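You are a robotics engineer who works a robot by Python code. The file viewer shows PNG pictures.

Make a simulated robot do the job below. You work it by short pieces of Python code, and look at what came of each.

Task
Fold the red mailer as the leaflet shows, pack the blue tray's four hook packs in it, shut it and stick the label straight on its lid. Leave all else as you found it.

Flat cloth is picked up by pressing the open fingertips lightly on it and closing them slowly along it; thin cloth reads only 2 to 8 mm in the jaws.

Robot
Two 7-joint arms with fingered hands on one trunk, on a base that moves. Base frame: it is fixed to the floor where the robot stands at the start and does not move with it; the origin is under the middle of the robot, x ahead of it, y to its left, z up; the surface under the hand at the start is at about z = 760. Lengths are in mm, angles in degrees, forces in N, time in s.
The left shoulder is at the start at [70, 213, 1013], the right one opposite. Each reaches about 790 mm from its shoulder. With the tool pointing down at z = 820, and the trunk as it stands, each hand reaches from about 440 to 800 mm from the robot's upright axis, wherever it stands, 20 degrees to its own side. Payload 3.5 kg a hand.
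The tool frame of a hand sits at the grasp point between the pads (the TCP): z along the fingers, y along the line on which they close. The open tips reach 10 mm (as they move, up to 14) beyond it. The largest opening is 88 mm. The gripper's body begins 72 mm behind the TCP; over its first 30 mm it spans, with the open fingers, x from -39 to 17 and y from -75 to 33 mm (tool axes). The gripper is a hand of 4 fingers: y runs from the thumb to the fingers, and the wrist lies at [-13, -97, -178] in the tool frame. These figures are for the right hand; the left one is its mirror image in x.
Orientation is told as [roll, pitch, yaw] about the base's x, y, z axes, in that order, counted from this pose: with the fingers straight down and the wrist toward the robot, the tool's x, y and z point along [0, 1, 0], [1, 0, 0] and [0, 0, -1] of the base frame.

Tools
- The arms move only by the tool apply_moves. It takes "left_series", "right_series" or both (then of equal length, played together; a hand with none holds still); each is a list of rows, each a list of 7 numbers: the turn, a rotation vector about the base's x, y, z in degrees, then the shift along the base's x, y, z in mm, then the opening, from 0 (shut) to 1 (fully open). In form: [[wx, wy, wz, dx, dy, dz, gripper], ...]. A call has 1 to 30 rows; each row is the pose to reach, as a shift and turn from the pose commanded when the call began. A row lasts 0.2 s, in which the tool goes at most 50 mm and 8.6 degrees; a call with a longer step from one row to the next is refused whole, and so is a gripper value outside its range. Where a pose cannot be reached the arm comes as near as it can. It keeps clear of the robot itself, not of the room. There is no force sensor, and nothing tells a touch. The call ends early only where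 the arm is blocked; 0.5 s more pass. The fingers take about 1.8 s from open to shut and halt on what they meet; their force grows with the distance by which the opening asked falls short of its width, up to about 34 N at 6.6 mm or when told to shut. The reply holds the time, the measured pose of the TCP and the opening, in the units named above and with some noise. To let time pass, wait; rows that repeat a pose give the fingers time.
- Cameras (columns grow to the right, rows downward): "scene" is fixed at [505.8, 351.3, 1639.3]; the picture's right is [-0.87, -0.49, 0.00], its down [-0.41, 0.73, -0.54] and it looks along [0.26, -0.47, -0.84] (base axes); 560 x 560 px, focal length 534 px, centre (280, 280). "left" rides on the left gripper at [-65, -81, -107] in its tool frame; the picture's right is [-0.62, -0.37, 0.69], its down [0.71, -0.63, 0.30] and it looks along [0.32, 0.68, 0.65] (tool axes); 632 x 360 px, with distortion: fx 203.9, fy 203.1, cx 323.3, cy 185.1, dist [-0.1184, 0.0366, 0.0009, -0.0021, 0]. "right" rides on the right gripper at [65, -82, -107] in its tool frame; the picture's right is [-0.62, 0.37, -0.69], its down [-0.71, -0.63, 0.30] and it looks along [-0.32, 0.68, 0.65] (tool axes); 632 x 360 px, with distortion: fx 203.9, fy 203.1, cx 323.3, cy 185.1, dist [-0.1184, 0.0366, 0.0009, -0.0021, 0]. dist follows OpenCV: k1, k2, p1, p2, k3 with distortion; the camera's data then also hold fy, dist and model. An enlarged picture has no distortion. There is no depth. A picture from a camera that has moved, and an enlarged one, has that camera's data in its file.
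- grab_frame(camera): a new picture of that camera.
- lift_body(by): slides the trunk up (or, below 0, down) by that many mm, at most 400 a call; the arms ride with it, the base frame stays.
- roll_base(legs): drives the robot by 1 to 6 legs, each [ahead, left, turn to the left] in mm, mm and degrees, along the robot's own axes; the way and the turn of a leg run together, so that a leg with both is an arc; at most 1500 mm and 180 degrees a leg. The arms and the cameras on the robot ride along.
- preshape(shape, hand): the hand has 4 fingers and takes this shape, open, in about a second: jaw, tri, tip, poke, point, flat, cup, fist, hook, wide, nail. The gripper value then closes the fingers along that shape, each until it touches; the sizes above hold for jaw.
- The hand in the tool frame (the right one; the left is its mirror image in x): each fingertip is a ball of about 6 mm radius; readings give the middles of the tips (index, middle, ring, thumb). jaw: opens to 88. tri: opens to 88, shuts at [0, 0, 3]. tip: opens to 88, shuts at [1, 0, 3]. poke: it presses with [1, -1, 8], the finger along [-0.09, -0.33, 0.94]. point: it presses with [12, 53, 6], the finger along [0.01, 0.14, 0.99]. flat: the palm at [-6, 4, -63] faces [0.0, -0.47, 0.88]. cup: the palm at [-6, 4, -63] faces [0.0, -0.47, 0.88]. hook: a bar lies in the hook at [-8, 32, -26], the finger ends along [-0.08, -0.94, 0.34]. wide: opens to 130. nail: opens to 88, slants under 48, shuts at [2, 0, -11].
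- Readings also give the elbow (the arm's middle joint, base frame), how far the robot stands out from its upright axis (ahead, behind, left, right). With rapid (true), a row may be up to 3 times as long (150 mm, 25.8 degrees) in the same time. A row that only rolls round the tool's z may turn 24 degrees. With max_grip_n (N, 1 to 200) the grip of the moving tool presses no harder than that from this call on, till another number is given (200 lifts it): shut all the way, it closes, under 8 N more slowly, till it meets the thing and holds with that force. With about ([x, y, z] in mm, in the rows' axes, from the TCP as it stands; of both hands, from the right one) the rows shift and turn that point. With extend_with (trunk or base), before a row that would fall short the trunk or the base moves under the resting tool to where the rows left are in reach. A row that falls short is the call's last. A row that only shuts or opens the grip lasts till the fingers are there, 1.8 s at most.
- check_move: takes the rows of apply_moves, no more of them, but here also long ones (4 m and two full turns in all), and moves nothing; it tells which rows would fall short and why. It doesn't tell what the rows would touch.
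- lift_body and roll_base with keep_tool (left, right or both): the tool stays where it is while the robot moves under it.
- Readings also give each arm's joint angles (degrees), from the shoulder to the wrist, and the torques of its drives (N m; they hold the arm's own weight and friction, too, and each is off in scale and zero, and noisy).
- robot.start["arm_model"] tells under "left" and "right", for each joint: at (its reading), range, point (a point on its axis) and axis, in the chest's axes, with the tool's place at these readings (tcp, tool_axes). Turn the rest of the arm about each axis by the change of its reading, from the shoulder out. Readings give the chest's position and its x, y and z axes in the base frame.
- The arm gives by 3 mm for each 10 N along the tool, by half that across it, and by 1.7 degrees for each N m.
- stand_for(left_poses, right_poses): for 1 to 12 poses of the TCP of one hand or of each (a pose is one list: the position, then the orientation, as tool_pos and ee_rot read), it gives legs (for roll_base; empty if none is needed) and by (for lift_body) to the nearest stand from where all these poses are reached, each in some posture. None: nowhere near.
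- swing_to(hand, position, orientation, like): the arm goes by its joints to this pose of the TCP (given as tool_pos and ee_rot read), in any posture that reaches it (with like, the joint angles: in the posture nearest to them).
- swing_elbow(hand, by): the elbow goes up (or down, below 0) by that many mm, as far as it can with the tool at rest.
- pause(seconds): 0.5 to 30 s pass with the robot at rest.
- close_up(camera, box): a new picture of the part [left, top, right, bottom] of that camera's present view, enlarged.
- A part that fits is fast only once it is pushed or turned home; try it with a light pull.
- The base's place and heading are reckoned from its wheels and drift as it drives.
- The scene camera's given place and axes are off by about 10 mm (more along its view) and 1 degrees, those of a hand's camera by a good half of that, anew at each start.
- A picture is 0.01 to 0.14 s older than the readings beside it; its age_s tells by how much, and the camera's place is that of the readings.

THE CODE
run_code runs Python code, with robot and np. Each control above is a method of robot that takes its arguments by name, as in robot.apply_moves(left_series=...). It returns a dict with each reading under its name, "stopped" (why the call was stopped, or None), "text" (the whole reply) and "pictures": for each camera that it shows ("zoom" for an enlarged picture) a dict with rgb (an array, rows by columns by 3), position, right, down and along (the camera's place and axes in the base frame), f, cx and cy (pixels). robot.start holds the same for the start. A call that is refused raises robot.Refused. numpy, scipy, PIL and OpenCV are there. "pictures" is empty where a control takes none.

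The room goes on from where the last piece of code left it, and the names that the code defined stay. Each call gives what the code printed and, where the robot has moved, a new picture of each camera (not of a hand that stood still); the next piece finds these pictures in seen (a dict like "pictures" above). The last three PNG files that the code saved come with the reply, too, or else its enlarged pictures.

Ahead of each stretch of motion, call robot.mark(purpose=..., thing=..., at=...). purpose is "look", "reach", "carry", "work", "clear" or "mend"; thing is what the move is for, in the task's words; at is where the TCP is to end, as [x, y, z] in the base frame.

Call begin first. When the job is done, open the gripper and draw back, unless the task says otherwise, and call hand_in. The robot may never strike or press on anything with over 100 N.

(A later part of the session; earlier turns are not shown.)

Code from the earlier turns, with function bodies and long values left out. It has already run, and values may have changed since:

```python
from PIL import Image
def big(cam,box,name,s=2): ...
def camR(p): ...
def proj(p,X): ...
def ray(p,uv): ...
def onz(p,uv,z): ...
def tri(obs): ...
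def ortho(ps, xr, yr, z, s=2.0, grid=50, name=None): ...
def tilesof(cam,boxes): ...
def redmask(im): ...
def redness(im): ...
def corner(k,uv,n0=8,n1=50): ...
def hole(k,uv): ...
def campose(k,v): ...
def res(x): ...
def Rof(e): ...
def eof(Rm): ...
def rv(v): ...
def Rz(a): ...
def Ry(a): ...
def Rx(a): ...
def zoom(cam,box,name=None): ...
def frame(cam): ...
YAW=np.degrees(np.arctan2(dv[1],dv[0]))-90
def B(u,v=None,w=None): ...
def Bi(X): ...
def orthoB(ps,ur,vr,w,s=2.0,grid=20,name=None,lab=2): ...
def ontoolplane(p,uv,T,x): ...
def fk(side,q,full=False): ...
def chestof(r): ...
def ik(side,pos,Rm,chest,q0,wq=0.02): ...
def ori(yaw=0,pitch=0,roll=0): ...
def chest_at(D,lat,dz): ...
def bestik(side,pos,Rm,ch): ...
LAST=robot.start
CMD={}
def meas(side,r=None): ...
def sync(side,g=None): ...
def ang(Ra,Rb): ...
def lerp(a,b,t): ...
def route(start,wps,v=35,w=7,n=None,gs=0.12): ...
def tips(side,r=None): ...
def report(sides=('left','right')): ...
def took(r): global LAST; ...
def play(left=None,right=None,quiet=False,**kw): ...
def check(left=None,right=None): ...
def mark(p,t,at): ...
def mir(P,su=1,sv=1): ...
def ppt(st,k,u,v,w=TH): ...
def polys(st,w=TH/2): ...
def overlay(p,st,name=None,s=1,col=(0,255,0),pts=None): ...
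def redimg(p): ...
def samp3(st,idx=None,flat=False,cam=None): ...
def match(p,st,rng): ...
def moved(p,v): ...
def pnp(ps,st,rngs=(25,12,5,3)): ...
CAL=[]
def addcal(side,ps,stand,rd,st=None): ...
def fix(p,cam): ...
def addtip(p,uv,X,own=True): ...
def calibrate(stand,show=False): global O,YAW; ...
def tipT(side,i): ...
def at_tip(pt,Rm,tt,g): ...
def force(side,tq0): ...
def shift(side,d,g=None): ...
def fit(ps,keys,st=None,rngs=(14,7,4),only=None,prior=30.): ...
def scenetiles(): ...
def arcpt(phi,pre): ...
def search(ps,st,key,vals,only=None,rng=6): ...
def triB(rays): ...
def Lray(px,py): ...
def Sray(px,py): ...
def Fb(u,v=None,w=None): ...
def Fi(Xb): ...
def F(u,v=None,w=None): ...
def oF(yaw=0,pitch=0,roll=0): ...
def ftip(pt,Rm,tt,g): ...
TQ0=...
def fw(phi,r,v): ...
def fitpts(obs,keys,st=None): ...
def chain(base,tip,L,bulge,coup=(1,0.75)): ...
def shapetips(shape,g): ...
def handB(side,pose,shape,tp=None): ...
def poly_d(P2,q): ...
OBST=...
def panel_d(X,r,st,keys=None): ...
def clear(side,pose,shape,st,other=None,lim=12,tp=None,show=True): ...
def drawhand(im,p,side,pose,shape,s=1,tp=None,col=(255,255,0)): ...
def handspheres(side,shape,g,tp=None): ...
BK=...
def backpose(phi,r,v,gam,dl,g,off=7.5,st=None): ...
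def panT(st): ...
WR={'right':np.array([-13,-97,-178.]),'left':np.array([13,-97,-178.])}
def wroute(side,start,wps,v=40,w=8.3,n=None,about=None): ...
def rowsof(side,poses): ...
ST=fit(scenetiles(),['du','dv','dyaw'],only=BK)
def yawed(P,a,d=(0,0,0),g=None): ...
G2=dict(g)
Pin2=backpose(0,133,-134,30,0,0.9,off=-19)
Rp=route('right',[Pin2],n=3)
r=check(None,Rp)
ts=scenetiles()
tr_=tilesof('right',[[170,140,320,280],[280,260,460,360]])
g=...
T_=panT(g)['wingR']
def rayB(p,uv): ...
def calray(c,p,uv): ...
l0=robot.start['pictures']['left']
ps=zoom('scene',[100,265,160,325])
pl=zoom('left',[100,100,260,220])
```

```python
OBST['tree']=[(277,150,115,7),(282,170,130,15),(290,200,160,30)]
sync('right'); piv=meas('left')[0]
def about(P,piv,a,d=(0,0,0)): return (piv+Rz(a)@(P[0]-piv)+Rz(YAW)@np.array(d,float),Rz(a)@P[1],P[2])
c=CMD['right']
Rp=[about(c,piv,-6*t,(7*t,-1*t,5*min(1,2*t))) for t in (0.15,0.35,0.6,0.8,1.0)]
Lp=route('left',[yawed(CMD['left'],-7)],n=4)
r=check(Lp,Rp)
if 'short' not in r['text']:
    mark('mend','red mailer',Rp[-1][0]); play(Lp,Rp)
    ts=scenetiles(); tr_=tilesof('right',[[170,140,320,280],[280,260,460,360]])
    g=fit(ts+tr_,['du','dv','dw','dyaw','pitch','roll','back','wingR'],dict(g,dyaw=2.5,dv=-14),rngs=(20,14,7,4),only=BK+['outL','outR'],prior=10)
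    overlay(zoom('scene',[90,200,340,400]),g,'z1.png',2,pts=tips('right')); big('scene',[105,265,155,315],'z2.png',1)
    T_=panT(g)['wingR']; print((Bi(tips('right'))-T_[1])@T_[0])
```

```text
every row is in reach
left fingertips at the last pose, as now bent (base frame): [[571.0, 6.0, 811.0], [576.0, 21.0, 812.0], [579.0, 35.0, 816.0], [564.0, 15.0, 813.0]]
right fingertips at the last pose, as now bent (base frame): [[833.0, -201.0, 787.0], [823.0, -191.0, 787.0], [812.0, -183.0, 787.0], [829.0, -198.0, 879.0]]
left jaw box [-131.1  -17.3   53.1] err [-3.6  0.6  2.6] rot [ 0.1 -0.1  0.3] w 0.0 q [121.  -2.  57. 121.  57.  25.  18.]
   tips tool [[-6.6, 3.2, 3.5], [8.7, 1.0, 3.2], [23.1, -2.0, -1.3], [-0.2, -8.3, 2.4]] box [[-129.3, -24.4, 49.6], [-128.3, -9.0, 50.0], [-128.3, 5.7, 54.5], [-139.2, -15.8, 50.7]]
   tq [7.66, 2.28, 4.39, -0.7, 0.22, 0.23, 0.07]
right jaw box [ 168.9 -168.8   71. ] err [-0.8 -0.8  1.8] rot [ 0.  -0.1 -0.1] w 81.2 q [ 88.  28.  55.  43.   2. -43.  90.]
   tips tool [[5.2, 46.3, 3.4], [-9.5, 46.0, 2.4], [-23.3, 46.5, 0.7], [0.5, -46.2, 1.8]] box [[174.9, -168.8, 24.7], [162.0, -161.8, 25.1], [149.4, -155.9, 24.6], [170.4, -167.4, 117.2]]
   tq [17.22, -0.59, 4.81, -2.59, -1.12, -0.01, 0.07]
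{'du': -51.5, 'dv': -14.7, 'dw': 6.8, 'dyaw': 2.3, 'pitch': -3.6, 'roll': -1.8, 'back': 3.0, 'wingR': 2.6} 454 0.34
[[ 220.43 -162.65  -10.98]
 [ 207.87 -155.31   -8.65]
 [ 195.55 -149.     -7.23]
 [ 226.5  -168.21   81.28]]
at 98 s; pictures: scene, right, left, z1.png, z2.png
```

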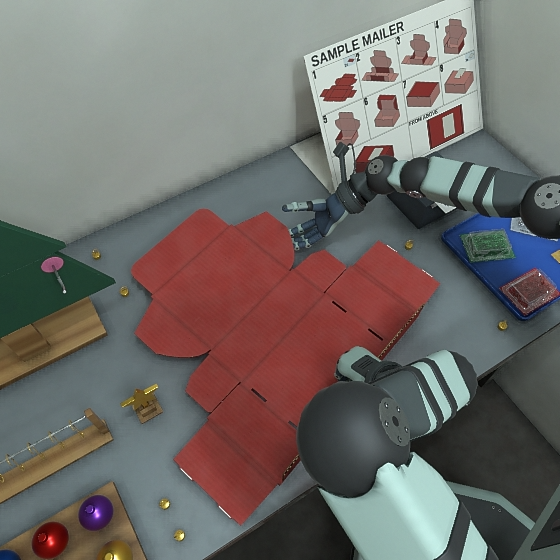

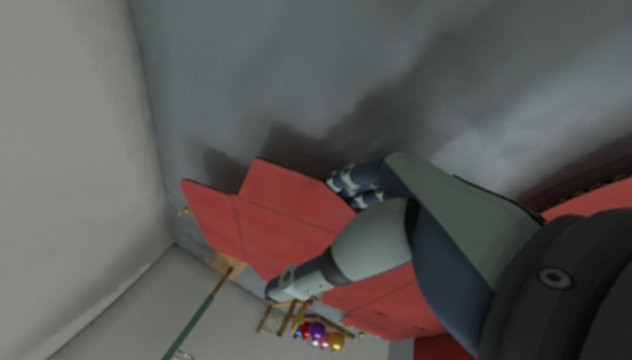

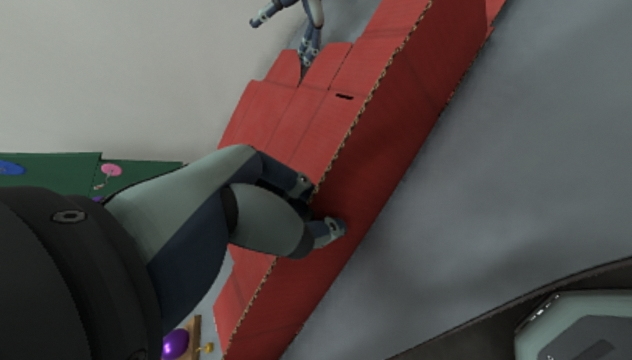

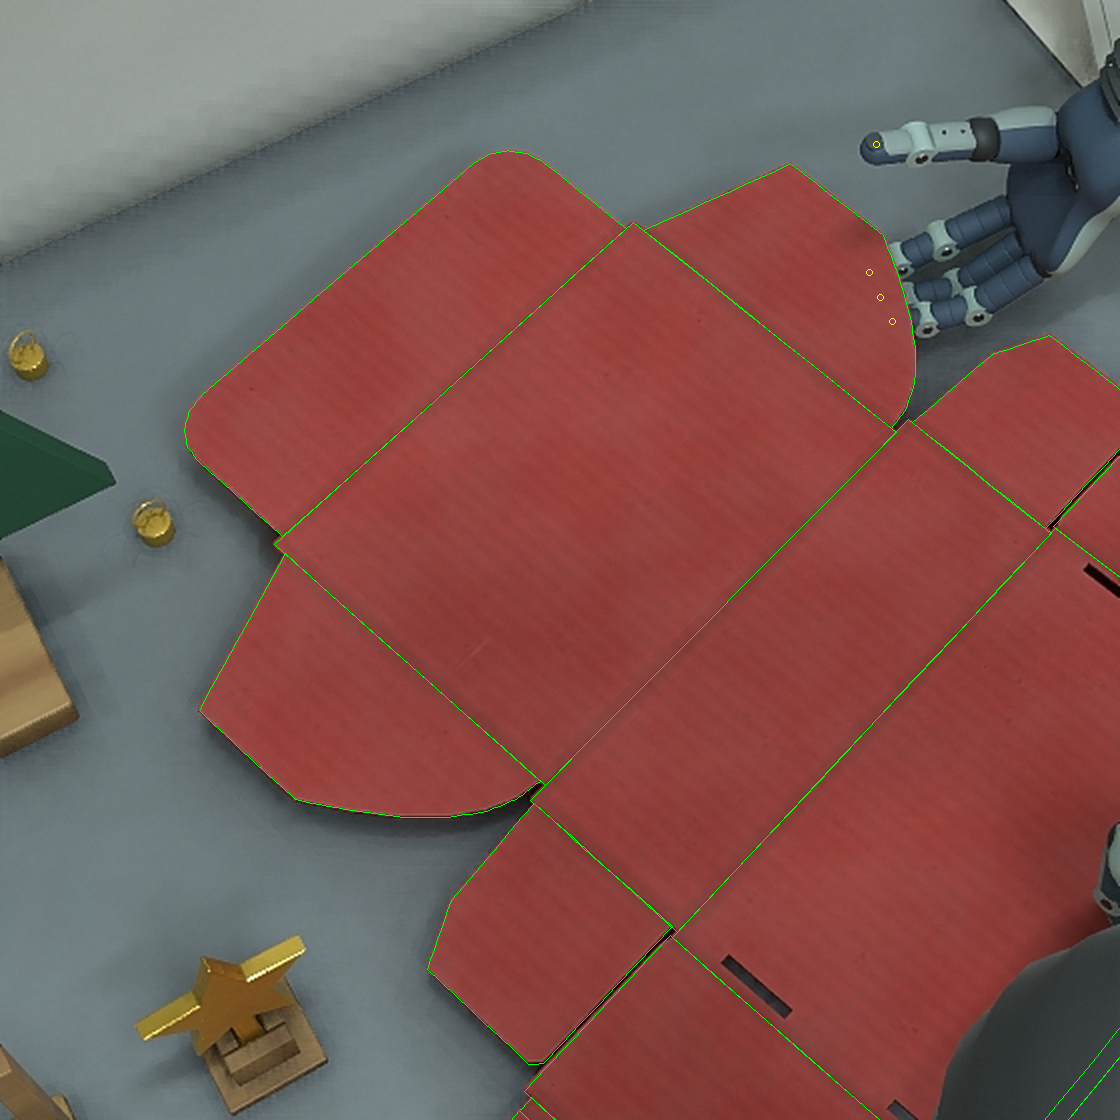

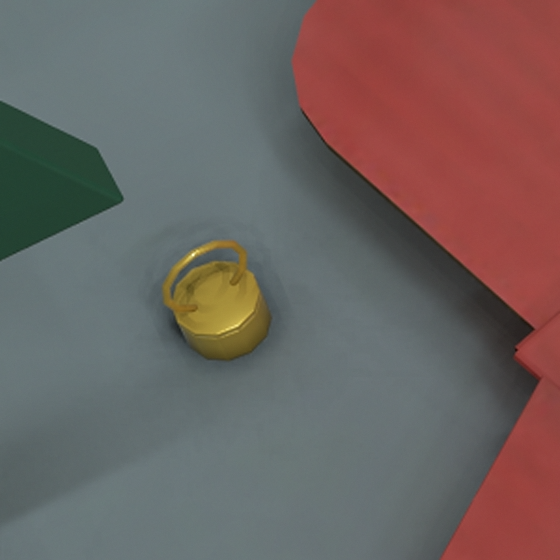

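```python
ST.update(du=g['du'],dv=g['dv'],dyaw=g['dyaw']); G2=dict(g)
HOLD=(F(-28,-20,3),oF(-38,0),0.3)
Lp=route('left',[shift('left',(0,0,0),0.3)],n=3)
Lp+=route(Lp[-1],[shift('left',(0,0,45),0.3),(F(-35,-18,100),oF(-35,0),0.3),(F(-28,-20,70),oF(-38,0),0.3),(F(-28,-20,22),oF(-38,0),0.3)],v=26)
Lp+=route(Lp[-1],[HOLD],v=6)
for P in Lp[3:-3]: clear('left',P,'jaw',G2,lim=6)
clear('left',(F(-28,-20,10),oF(-38,0),0.3),'jaw',ST,lim=12)
r=check(Lp)
if 'short' not in r['text']:
    mark('reach','floor of the red mailer',HOLD[0]); TQ0['left']=np.array(LAST['left_joint torques']); play(Lp); print(force('left',TQ0['left']))
    ts=scenetiles(); tr_=tilesof('right',[[170,140,320,280],[280,260,460,360]])
    ST=fit(ts+tr_,['du','dv','dyaw','back','wingR'],dict(ST,back=11.,wingR=5.),rngs=(20,14,7,4),only=BK+['outL','outR'],prior=10)
    overlay(zoom('scene',[90,200,450,540]),ST,'z1.png',2,pts=tips('right'))
    T_=panT(ST)['wingR']; print((Bi(tips('right'))-T_[1])@T_[0])
```

```text
left front:tip3 6
    left 
    left 
    left 
    left 
    left 
    left 
    left floor:tip1 4,tip0 4
    left floor:tip1 -1,tip0 -0,tip3 2,tip2 2
    left floor:tip3 -1,tip1 -1,tip0 -1,tip2 2 | table:tip3 0,tip1 1,tip0 1,tip2 4
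every row is in reach
left fingertips at the last pose, as now bent (base frame): [[612.0, -21.0, 764.0], [622.0, -10.0, 765.0], [631.0, 2.0, 769.0], [609.0, -10.0, 766.0]]
left jaw box [-79.7 -37.6   8.7] err [-1.1 -1.8  5.7] rot [-0.5 -0.2  0. ] w 27.3 q [109.   8.  51. 107.  31.  24. -33.]
   tips tool [[-4.7, 18.1, 3.1], [9.6, 19.2, 3.0], [23.2, 18.9, -0.3], [-0.4, -19.6, 1.6]] box [[-67.8, -52.0, 5.8], [-58.5, -41.0, 5.9], [-50.9, -29.8, 9.1], [-95.9, -26.5, 7.0]]
   tq [6.83, 0.64, 2.58, 0.13, 0.35, -0.32, 0.0]
[-0.67 -0.75 -4.97]
{'du': -51.9, 'dv': -13.9, 'dyaw': 2.4, 'back': 10.7, 'wingR': 10.6} 439 0.3
[[ 222.07 -162.11  -12.4 ]
 [ 209.66 -155.24   -8.42]
 [ 195.12 -149.97   -6.7 ]
 [ 234.71 -177.36   78.09]]
at 103 s; pictures: scene, right, left, z1.png
```

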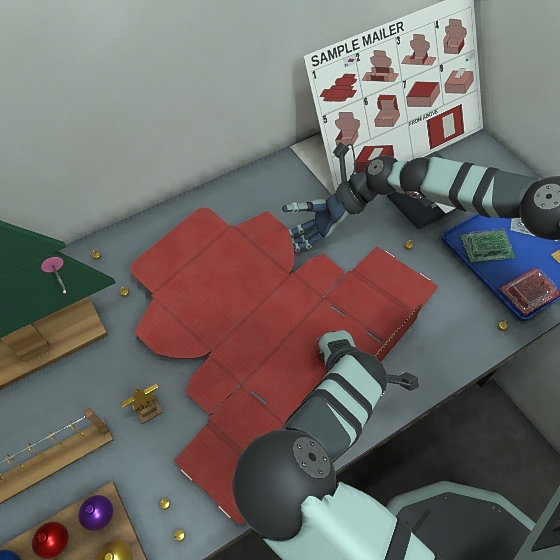

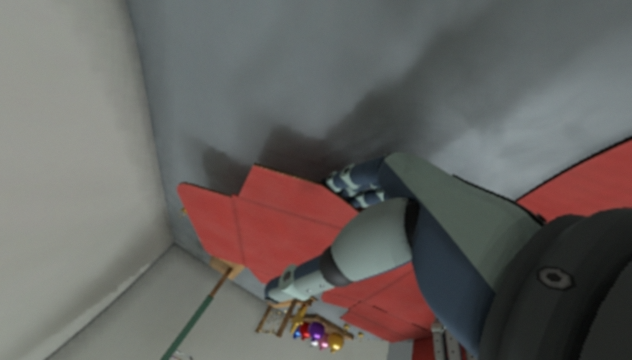

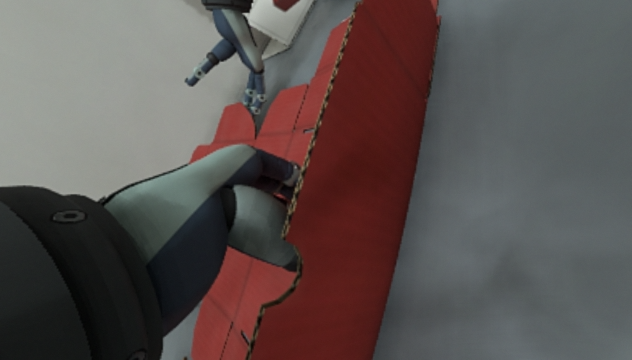

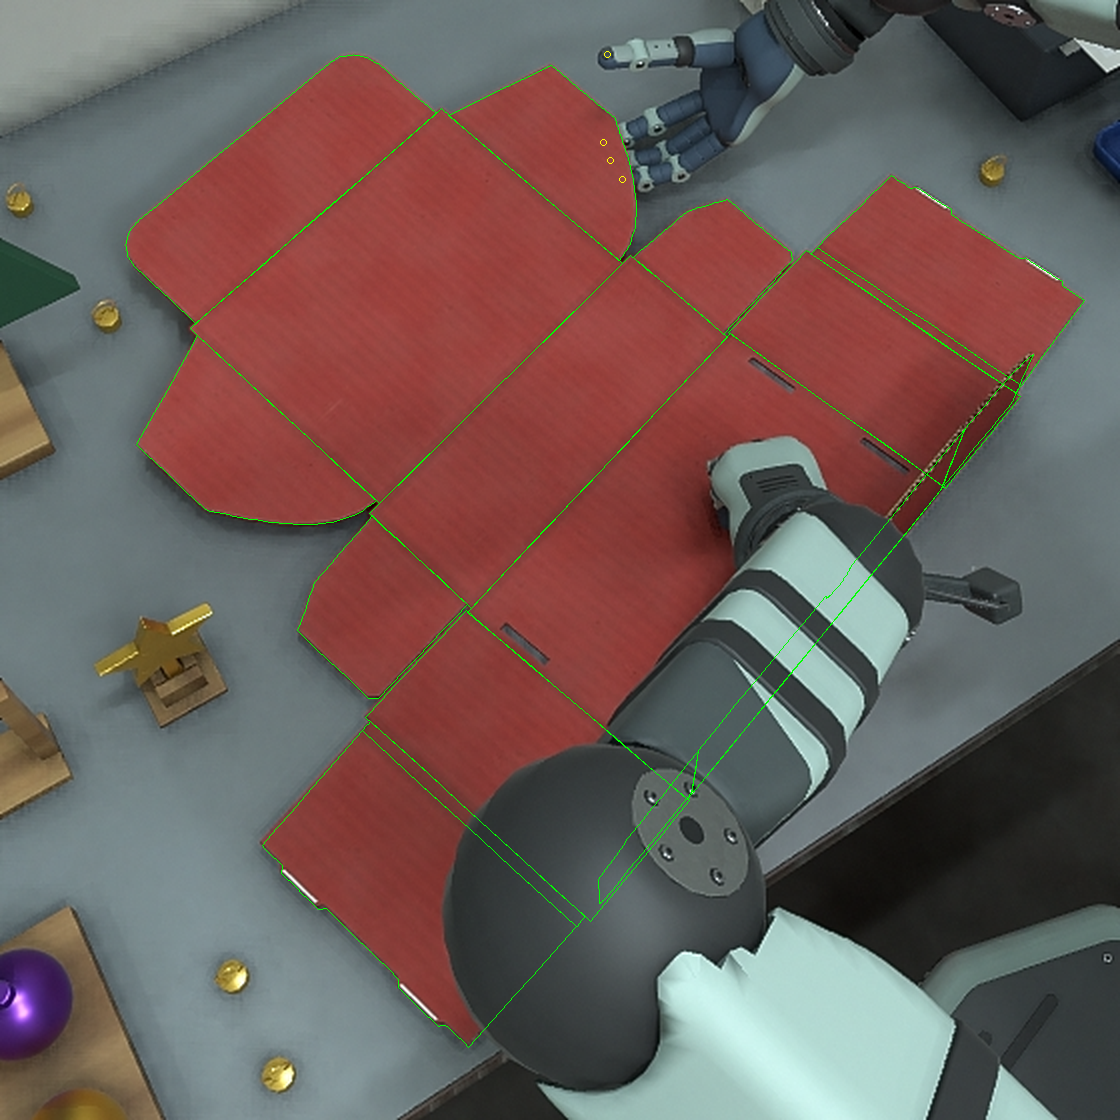

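```python
BSEQ=[(9,127,-143,28,-6,0.9),(9,120,-131,25,-5,0.88),(13,116,-124,21,-4,0.8),(21,113,-121,16,-2,0.7),(31,110,-120,11,0,0.6),(42,107,-120,6,0,0.5),(53,104,-120,1,0,0.45),(64,102,-120,-5,0,0.42)]
Rp=[backpose(*s) for s in BSEQ]
for s,P in zip(BSEQ,Rp): clear('right',P,'jaw',dict(ST,back=s[0]+1,wingR=3),lim=4)
Rp=route('right',Rp,v=14,w=6.5)
r=check(None,Rp)
print(Bi(LAST['left_elbow']),Bi(meas('left')[0]+meas('left')[1]@WR['left']))
if 'short' not in r['text']:
    mark('work','back wall of the red mailer',Rp[-1][0])
    play(route('left',[shift('left',(0,0,-5))],n=2),[CMD['right']]+Rp); print(force('left',TQ0['left']))
    ts=scenetiles()+tilesof('scene',[[130,170,330,370]])
    ST=search(ts,ST,'back',list(range(30,75,5)),only=['lid','tuck','wingL','eBL'])
    ST=fit(ts,['du','dv','dyaw','back','lid','wingR'],ST,rngs=(20,14,7,4),only=BK+['outL','outR'],prior=10)
    overlay(zoom('scene',[90,170,450,540]),ST,'z1.png',2,pts=tips('right'))
    T_=panT(ST)['wingR']; print((Bi(tips('right'))-T_[1])@T_[0])
```

```text
right wingR:mid0 -2,mid2 1,tip2 2,tip0 3 | table:prox1 -1,mid1 -0,tip1 4
    right wingR:mid0 -5,prox0 -2,mid2 1,tip2 2 | table:prox1 -3,mid1 -2,tip1 3,mid2 4
    right eBR:prox2 1 | wingR:prox0 -0,mid0 1,tip2 2,mid2 3 | table:prox1 1,mid1 3
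    right eBR:prox2 1,mcp 4 | wingR:tip2 2,tip1 3,prox0 3,tip0 3
    right wingR:tip2 3,tip0 3,tip1 3
    right wingR:tip0 3,tip2 3,tip1 3
    right wingR:tip0 3,tip2 3,tip1 3
    right wingR:tip0 3,tip2 3,tip1 3
every row is in reach
right fingertips at the last pose, as now bent (base frame): [[777.0, -146.0, 856.0], [771.0, -146.0, 844.0], [765.0, -150.0, 830.0], [693.0, -132.0, 892.0]]
[-196.87  233.13  390.85] [-151.68   31.17  185.83]
left jaw box [-78.7 -38.1   9.9] err [-0.1 -2.3 11.9] rot [-0.4  0.   0. ] w 26.4 q [109.   8.  51. 106.  31.  23. -33.]
   tips tool [[-6.1, 19.1, 2.6], [8.7, 19.3, 4.2], [23.2, 18.9, -0.3], [0.4, -20.7, 3.5]] box [[-66.8, -54.2, 7.4], [-58.0, -42.3, 5.8], [-49.8, -30.3, 10.2], [-95.3, -25.7, 6.4]]
   tq [3.97, -1.23, -0.19, 0.69, 0.96, -0.9, 0.04]
right jaw box [  63.  -133.9  110.5] err [-2.2 -2.3  2.4] rot [ 0.3 -0.2  0.1] w 48.8 q [ 96.  40.  37.  72. -34. -26.  30.]
   tips tool [[4.9, 37.6, 4.3], [-8.5, 38.7, 3.9], [-22.3, 38.2, 0.4], [1.2, -23.9, 4.4]] box [[98.5, -127.5, 98.3], [93.8, -129.2, 85.8], [87.7, -134.1, 73.9], [41.6, -130.3, 121.7]]
   tq [14.74, -1.47, 5.53, -0.62, -1.84, -0.35, -0.03]
[  0.49  -1.97 -15.06]
back {30: 6, 35: 7, 40: 9, 45: 9, 50: 10, 55: 26, 60: 78, 65: 109, 70: 22}
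{'du': -51.8, 'dv': -13.9, 'dyaw': 2.4, 'back': 63.0, 'lid': 5.1, 'wingR': 7.7} 383 0.28
[[ 194.23 -117.18  -19.66]
 [ 180.87 -118.66  -20.05]
 [ 167.48 -123.45  -19.29]
 [ 194.74 -125.89   41.34]]
at 106 s; pictures: scene, right, z1.png
```

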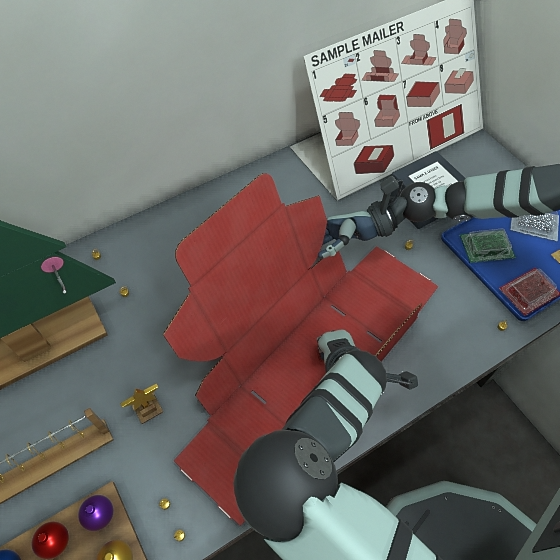

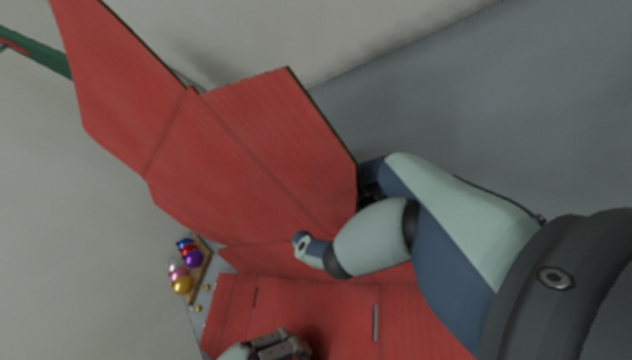

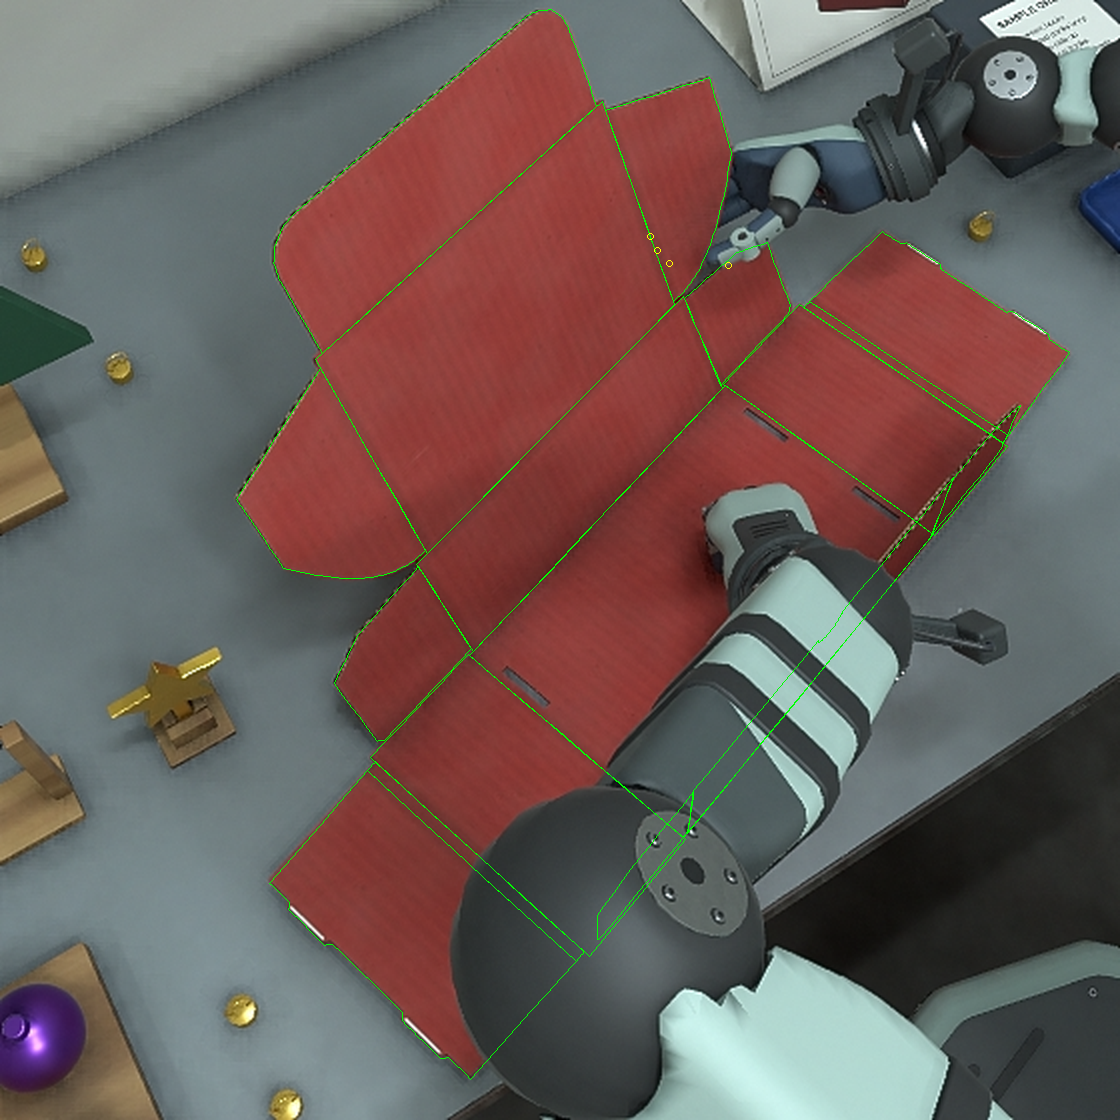

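```python
BSEQ=[(76,100,-121,-11,-2,0.4),(88,98,-122,-18,-5,0.38),(100,96,-124,-24,-8,0.36),(110,95,-125,-28,-10,0.34),(119,94,-126,-30,-12,0.32)]
Rp=[backpose(*s) for s in BSEQ]
for s,P in zip(BSEQ,Rp): clear('right',(P[0],P[1],P[2]+0.25),'jaw',dict(ST,back=s[0]-4,lid=4,wingR=6),other=(meas('left')+(0.3,),'jaw'),lim=4)
Rp=route('right',Rp,v=20,w=7.5)
r=check(None,Rp)
if 'short' not in r['text']:
    play(None,Rp); print(force('left',TQ0['left']))
    ts=scenetiles()
    ST=fit(ts,['du','dv','dyaw'],ST,only=['inL','inR','outL','outR'])
    g=dict(ST,back=115.,lid=5.); overlay(frame('scene'),g,'z1.png',2,pts=tips('right')); overlay(frame('right'),g,'z2.png',2); overlay(frame('left'),g,'z3.png',2)
```

```text
right 
    right 
    right wingR:palm 4
    right wingR:palm 3
    right wingR:palm 3
every row is in reach
right fingertips at the last pose, as now bent (base frame): [[664.0, -125.0, 864.0], [667.0, -133.0, 852.0], [676.0, -144.0, 845.0], [629.0, -123.0, 850.0]]
right jaw box [ -33.6 -138.3   91.4] err [-4.6 -0.9  1.7] rot [-0.3 -0.4 -0.1] w 27.4 q [108.  48.  17. 105. -49.   2. -34.]
   tips tool [[5.0, 20.2, 3.4], [-8.8, 20.5, 3.9], [-23.7, 21.0, 0.2], [0.1, -15.5, 2.8]] box [[-15.4, -132.1, 100.0], [-11.2, -138.5, 88.5], [-7.0, -149.0, 78.1], [-48.1, -136.5, 85.5]]
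   tq [11.33, -1.89, 3.43, 0.3, -0.77, -0.19, 0.11]
[  2.45  -3.83 -15.78]
{'du': -51.4, 'dv': -14.3, 'dyaw': 2.4} 88 0.22
at 108 s; pictures: scene, right, z1.png, z2.png, z3.png
```

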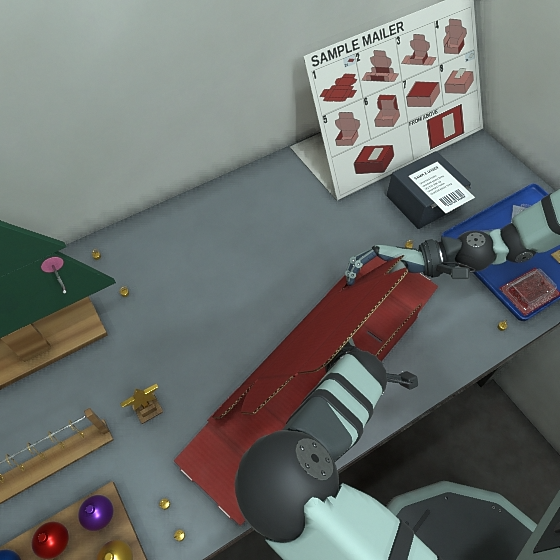

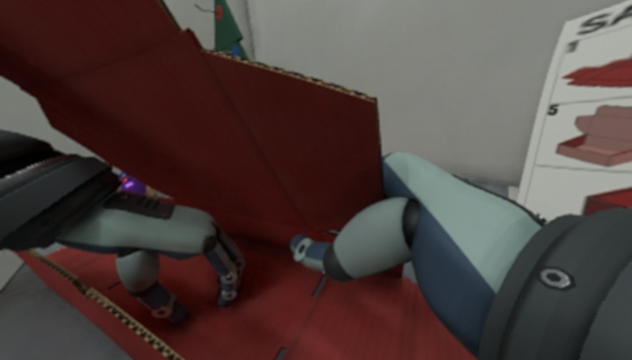

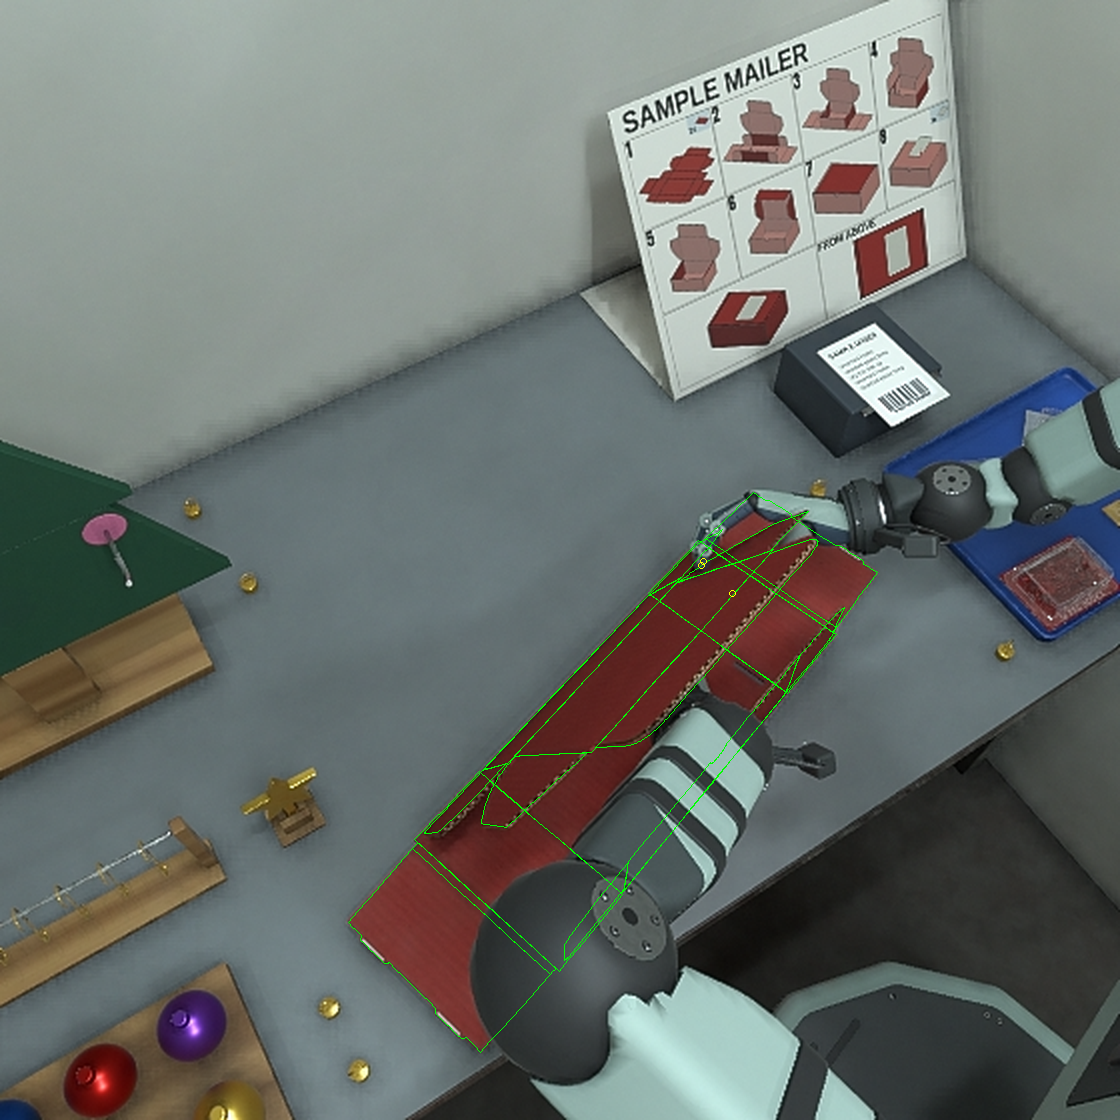

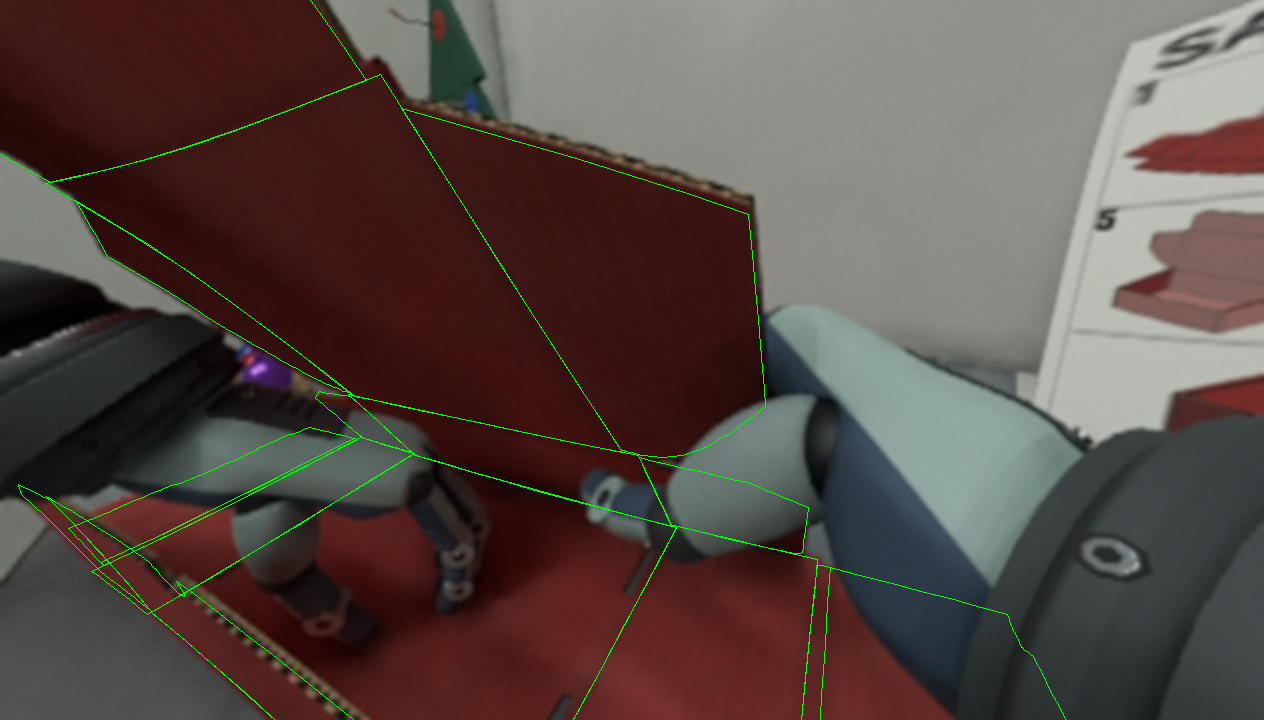

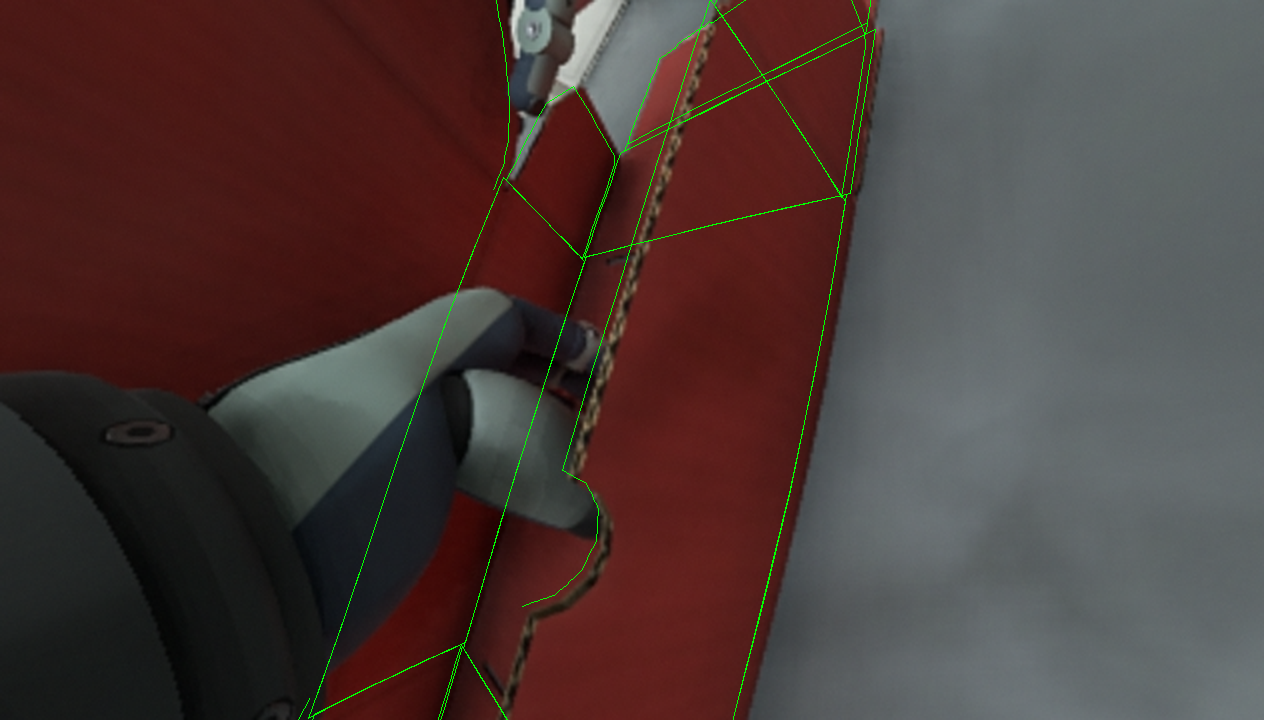

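```python
ST.update(back=115.,lid=5.)
Lm=meas('left')+(0.3,)
for du_ in (0,-8,-14):
    P=(Lm[0]+Rz(YAW)@np.array([du_,0,0]),Lm[1],0.3); print('shift',du_)
    for b,l in ((126,-6),(130,-12),(134,-17)): clear('left',P,'jaw',dict(ST,back=b,lid=l),lim=8)
BSEQ=[(127,92,-127,-31,-14,0.3),(134,90,-128,-32,-16,0.28),(140,88,-128,-32,-18,0.26)]
Rp=[backpose(*s) for s in BSEQ]
for s,P,l in zip(BSEQ,Rp,(-3,-11,-17)): clear('right',P,'jaw',dict(ST,back=s[0]-5,lid=l,wingR=20),other=(Lm,'jaw'),lim=10)
check(None,Rp)
```

```text
shift 0
    left floor:tip3 -2,tip1 -2,tip0 -1,tip2 2 | lid:mcp 4,palm 5,prox2 8 | table:tip3 -0,tip1 -0,tip0 0,tip2 3
    left floor:tip3 -2,tip1 -2,tip0 -1,tip2 2 | lid:mcp -1,palm 1,prox2 3 | table:tip3 -0,tip1 -0,tip0 0,tip2 3
    left floor:tip3 -2,tip1 -2,tip0 -1,tip2 2 | back:prox2 4 | lid:mcp -6,palm -4,prox2 -2,prox1 5 | table:tip3 -0,tip1 -0,tip0 0,tip2 3
shift -8
    left floor:tip3 -2,tip1 -2,tip0 -1,tip2 2 | front:tmeta 5,tprox 8 | table:tip3 -0,tip1 -0,tip0 0,tip2 3
    left floor:tip3 -2,tip1 -2,tip0 -1,tip2 2 | front:tmeta 5,tprox 8 | lid:mcp 6 | table:tip3 -0,tip1 -0,tip0 0,tip2 3
    left floor:tip3 -2,tip1 -2,tip0 -1,tip2 2 | front:tmeta 5,tprox 8 | lid:mcp 1,palm 3,prox2 5 | table:tip3 -0,tip1 -0,tip0 0,tip2 3
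shift -14
    left floor:tip3 -2,tip1 -2,tip0 -1,tip2 2 | front:tmeta -1,tprox 2 | table:tip3 -0,tip1 -0,tip0 0,tip2 3
    left floor:tip3 -2,tip1 -2,tip0 -1,tip2 2 | front:tmeta -1,tprox 2 | table:tip3 -0,tip1 -0,tip0 0,tip2 3
    left floor:tip3 -2,tip1 -2,tip0 -1,tip2 2 | front:tmeta -1,tprox 2 | lid:mcp 7 | table:tip3 -0,tip1 -0,tip0 0,tip2 3
    right lid:tip0 7 | eBR:tip2 1,mid2 6,tip1 10 | wingR:tip0 -3,tip1 -1,tmeta 2,tip2 5
    right lid:tip0 8 | eBR:tip2 -1,mid2 4,tip1 8 | wingR:tip0 -5,tip1 -2,mid0 4,tip2 7
    right back:tip1 10 | lid:tip0 8 | eBR:tip2 -2,mid2 2,tip1 6 | wingR:tip0 -6,tip1 -2,mid0 3,palm 7
every row is in reach
right fingertips at the last pose, as now bent (base frame): [[636.0, -122.0, 838.0], [642.0, -130.0, 828.0], [645.0, -141.0, 820.0], [607.0, -120.0, 816.0]]
at 108 s; pictures: scene
```

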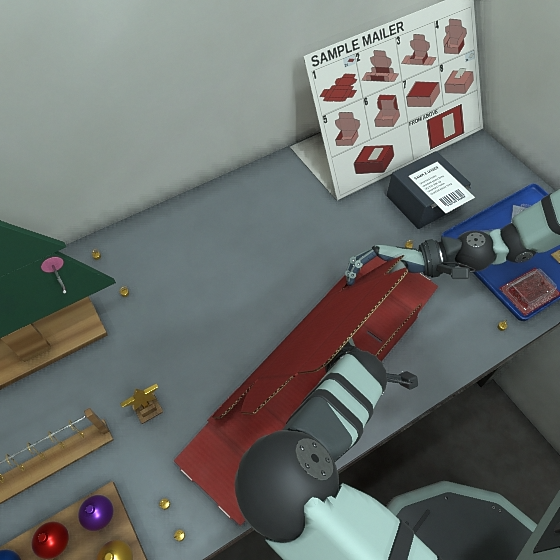

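```python
def rotabout(P,piv,axisB,a,d=(0,0,0)):
    Rm=rv((Rz(YAW)@np.array(axisB,float))*a); return (piv+Rm@(P[0]-piv)+Rz(YAW)@np.array(d,float),Rm@P[1],P[2])
HOLD2=CMD['left']; piv=F(-28,-20,2)
Lp=[rotabout(HOLD2,piv,(0,1,0),-a) for a in (3.5,7)]
BSEQ=[(125,93,-125,-30,-13,0.32),(131,92,-125,-31,-15,0.3),(136,92,-125,-31,-17,0.3)]
Rp=[CMD['right']]+[backpose(*s) for s in BSEQ]
r=check(Lp,Rp)
if 'short' not in r['text']:
    play(Lp,Rp); print(force('left',TQ0['left']))
    ts=scenetiles()
    ST=fit(ts,['du','dv','dyaw'],ST,only=['inL','inR','outL','outR'])
    g=dict(ST,back=131.,lid=-6.); overlay(zoom('scene',[160,220,460,520]),g,'z1.png',2,pts=tips('right')); overlay(frame('right'),g,'z2.png',2); overlay(frame('left'),g,'z3.png',2)
```

```text
every row is in reach
left fingertips at the last pose, as now bent (base frame): [[625.0, -33.0, 761.0], [635.0, -24.0, 762.0], [645.0, -14.0, 766.0], [603.0, -1.0, 758.0]]
right fingertips at the last pose, as now bent (base frame): [[637.0, -120.0, 845.0], [642.0, -127.0, 834.0], [645.0, -138.0, 826.0], [607.0, -118.0, 824.0]]
left jaw box [-81.1 -36.5  11.7] err [-3.  -0.7 13.7] rot [-0.2  0.4 -0.1] w 27.2 q [109.   6.  50. 110.  30.  32. -33.]
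   tips tool [[-5.3, 19.6, 2.5], [9.2, 18.4, 3.7], [23.2, 18.9, -0.3], [0.6, -19.0, 1.5]] box [[-68.1, -52.3, 10.8], [-60.5, -39.8, 10.4], [-52.5, -28.7, 15.3], [-95.9, -24.9, 8.5]]
   tq [4.04, -0.59, -1.19, -0.46, 1.12, -0.78, 0.02]
right jaw box [ -52.2 -138.7   73.8] err [-2.  -1.2  4.9] rot [ 0.1 -0.5 -0.4] w 27.4 q [ 96.  48.  19. 104. -63.   3. -51.]
   tips tool [[4.8, 23.2, 3.9], [-8.8, 20.5, 3.9], [-22.6, 19.8, 0.3], [0.4, -19.9, 3.5]] box [[-33.3, -132.3, 87.1], [-29.6, -139.2, 75.6], [-25.0, -149.2, 66.6], [-68.9, -136.1, 62.8]]
   tq [7.87, -2.1, 1.57, 2.11, 0.33, -0.82, -0.03]
[  4.74  -2.54 -18.56]
{'du': -51.5, 'dv': -14.2, 'dyaw': 2.4} 101 0.17
at 109 s; pictures: scene, right, left, z1.png, z2.png, z3.png
```

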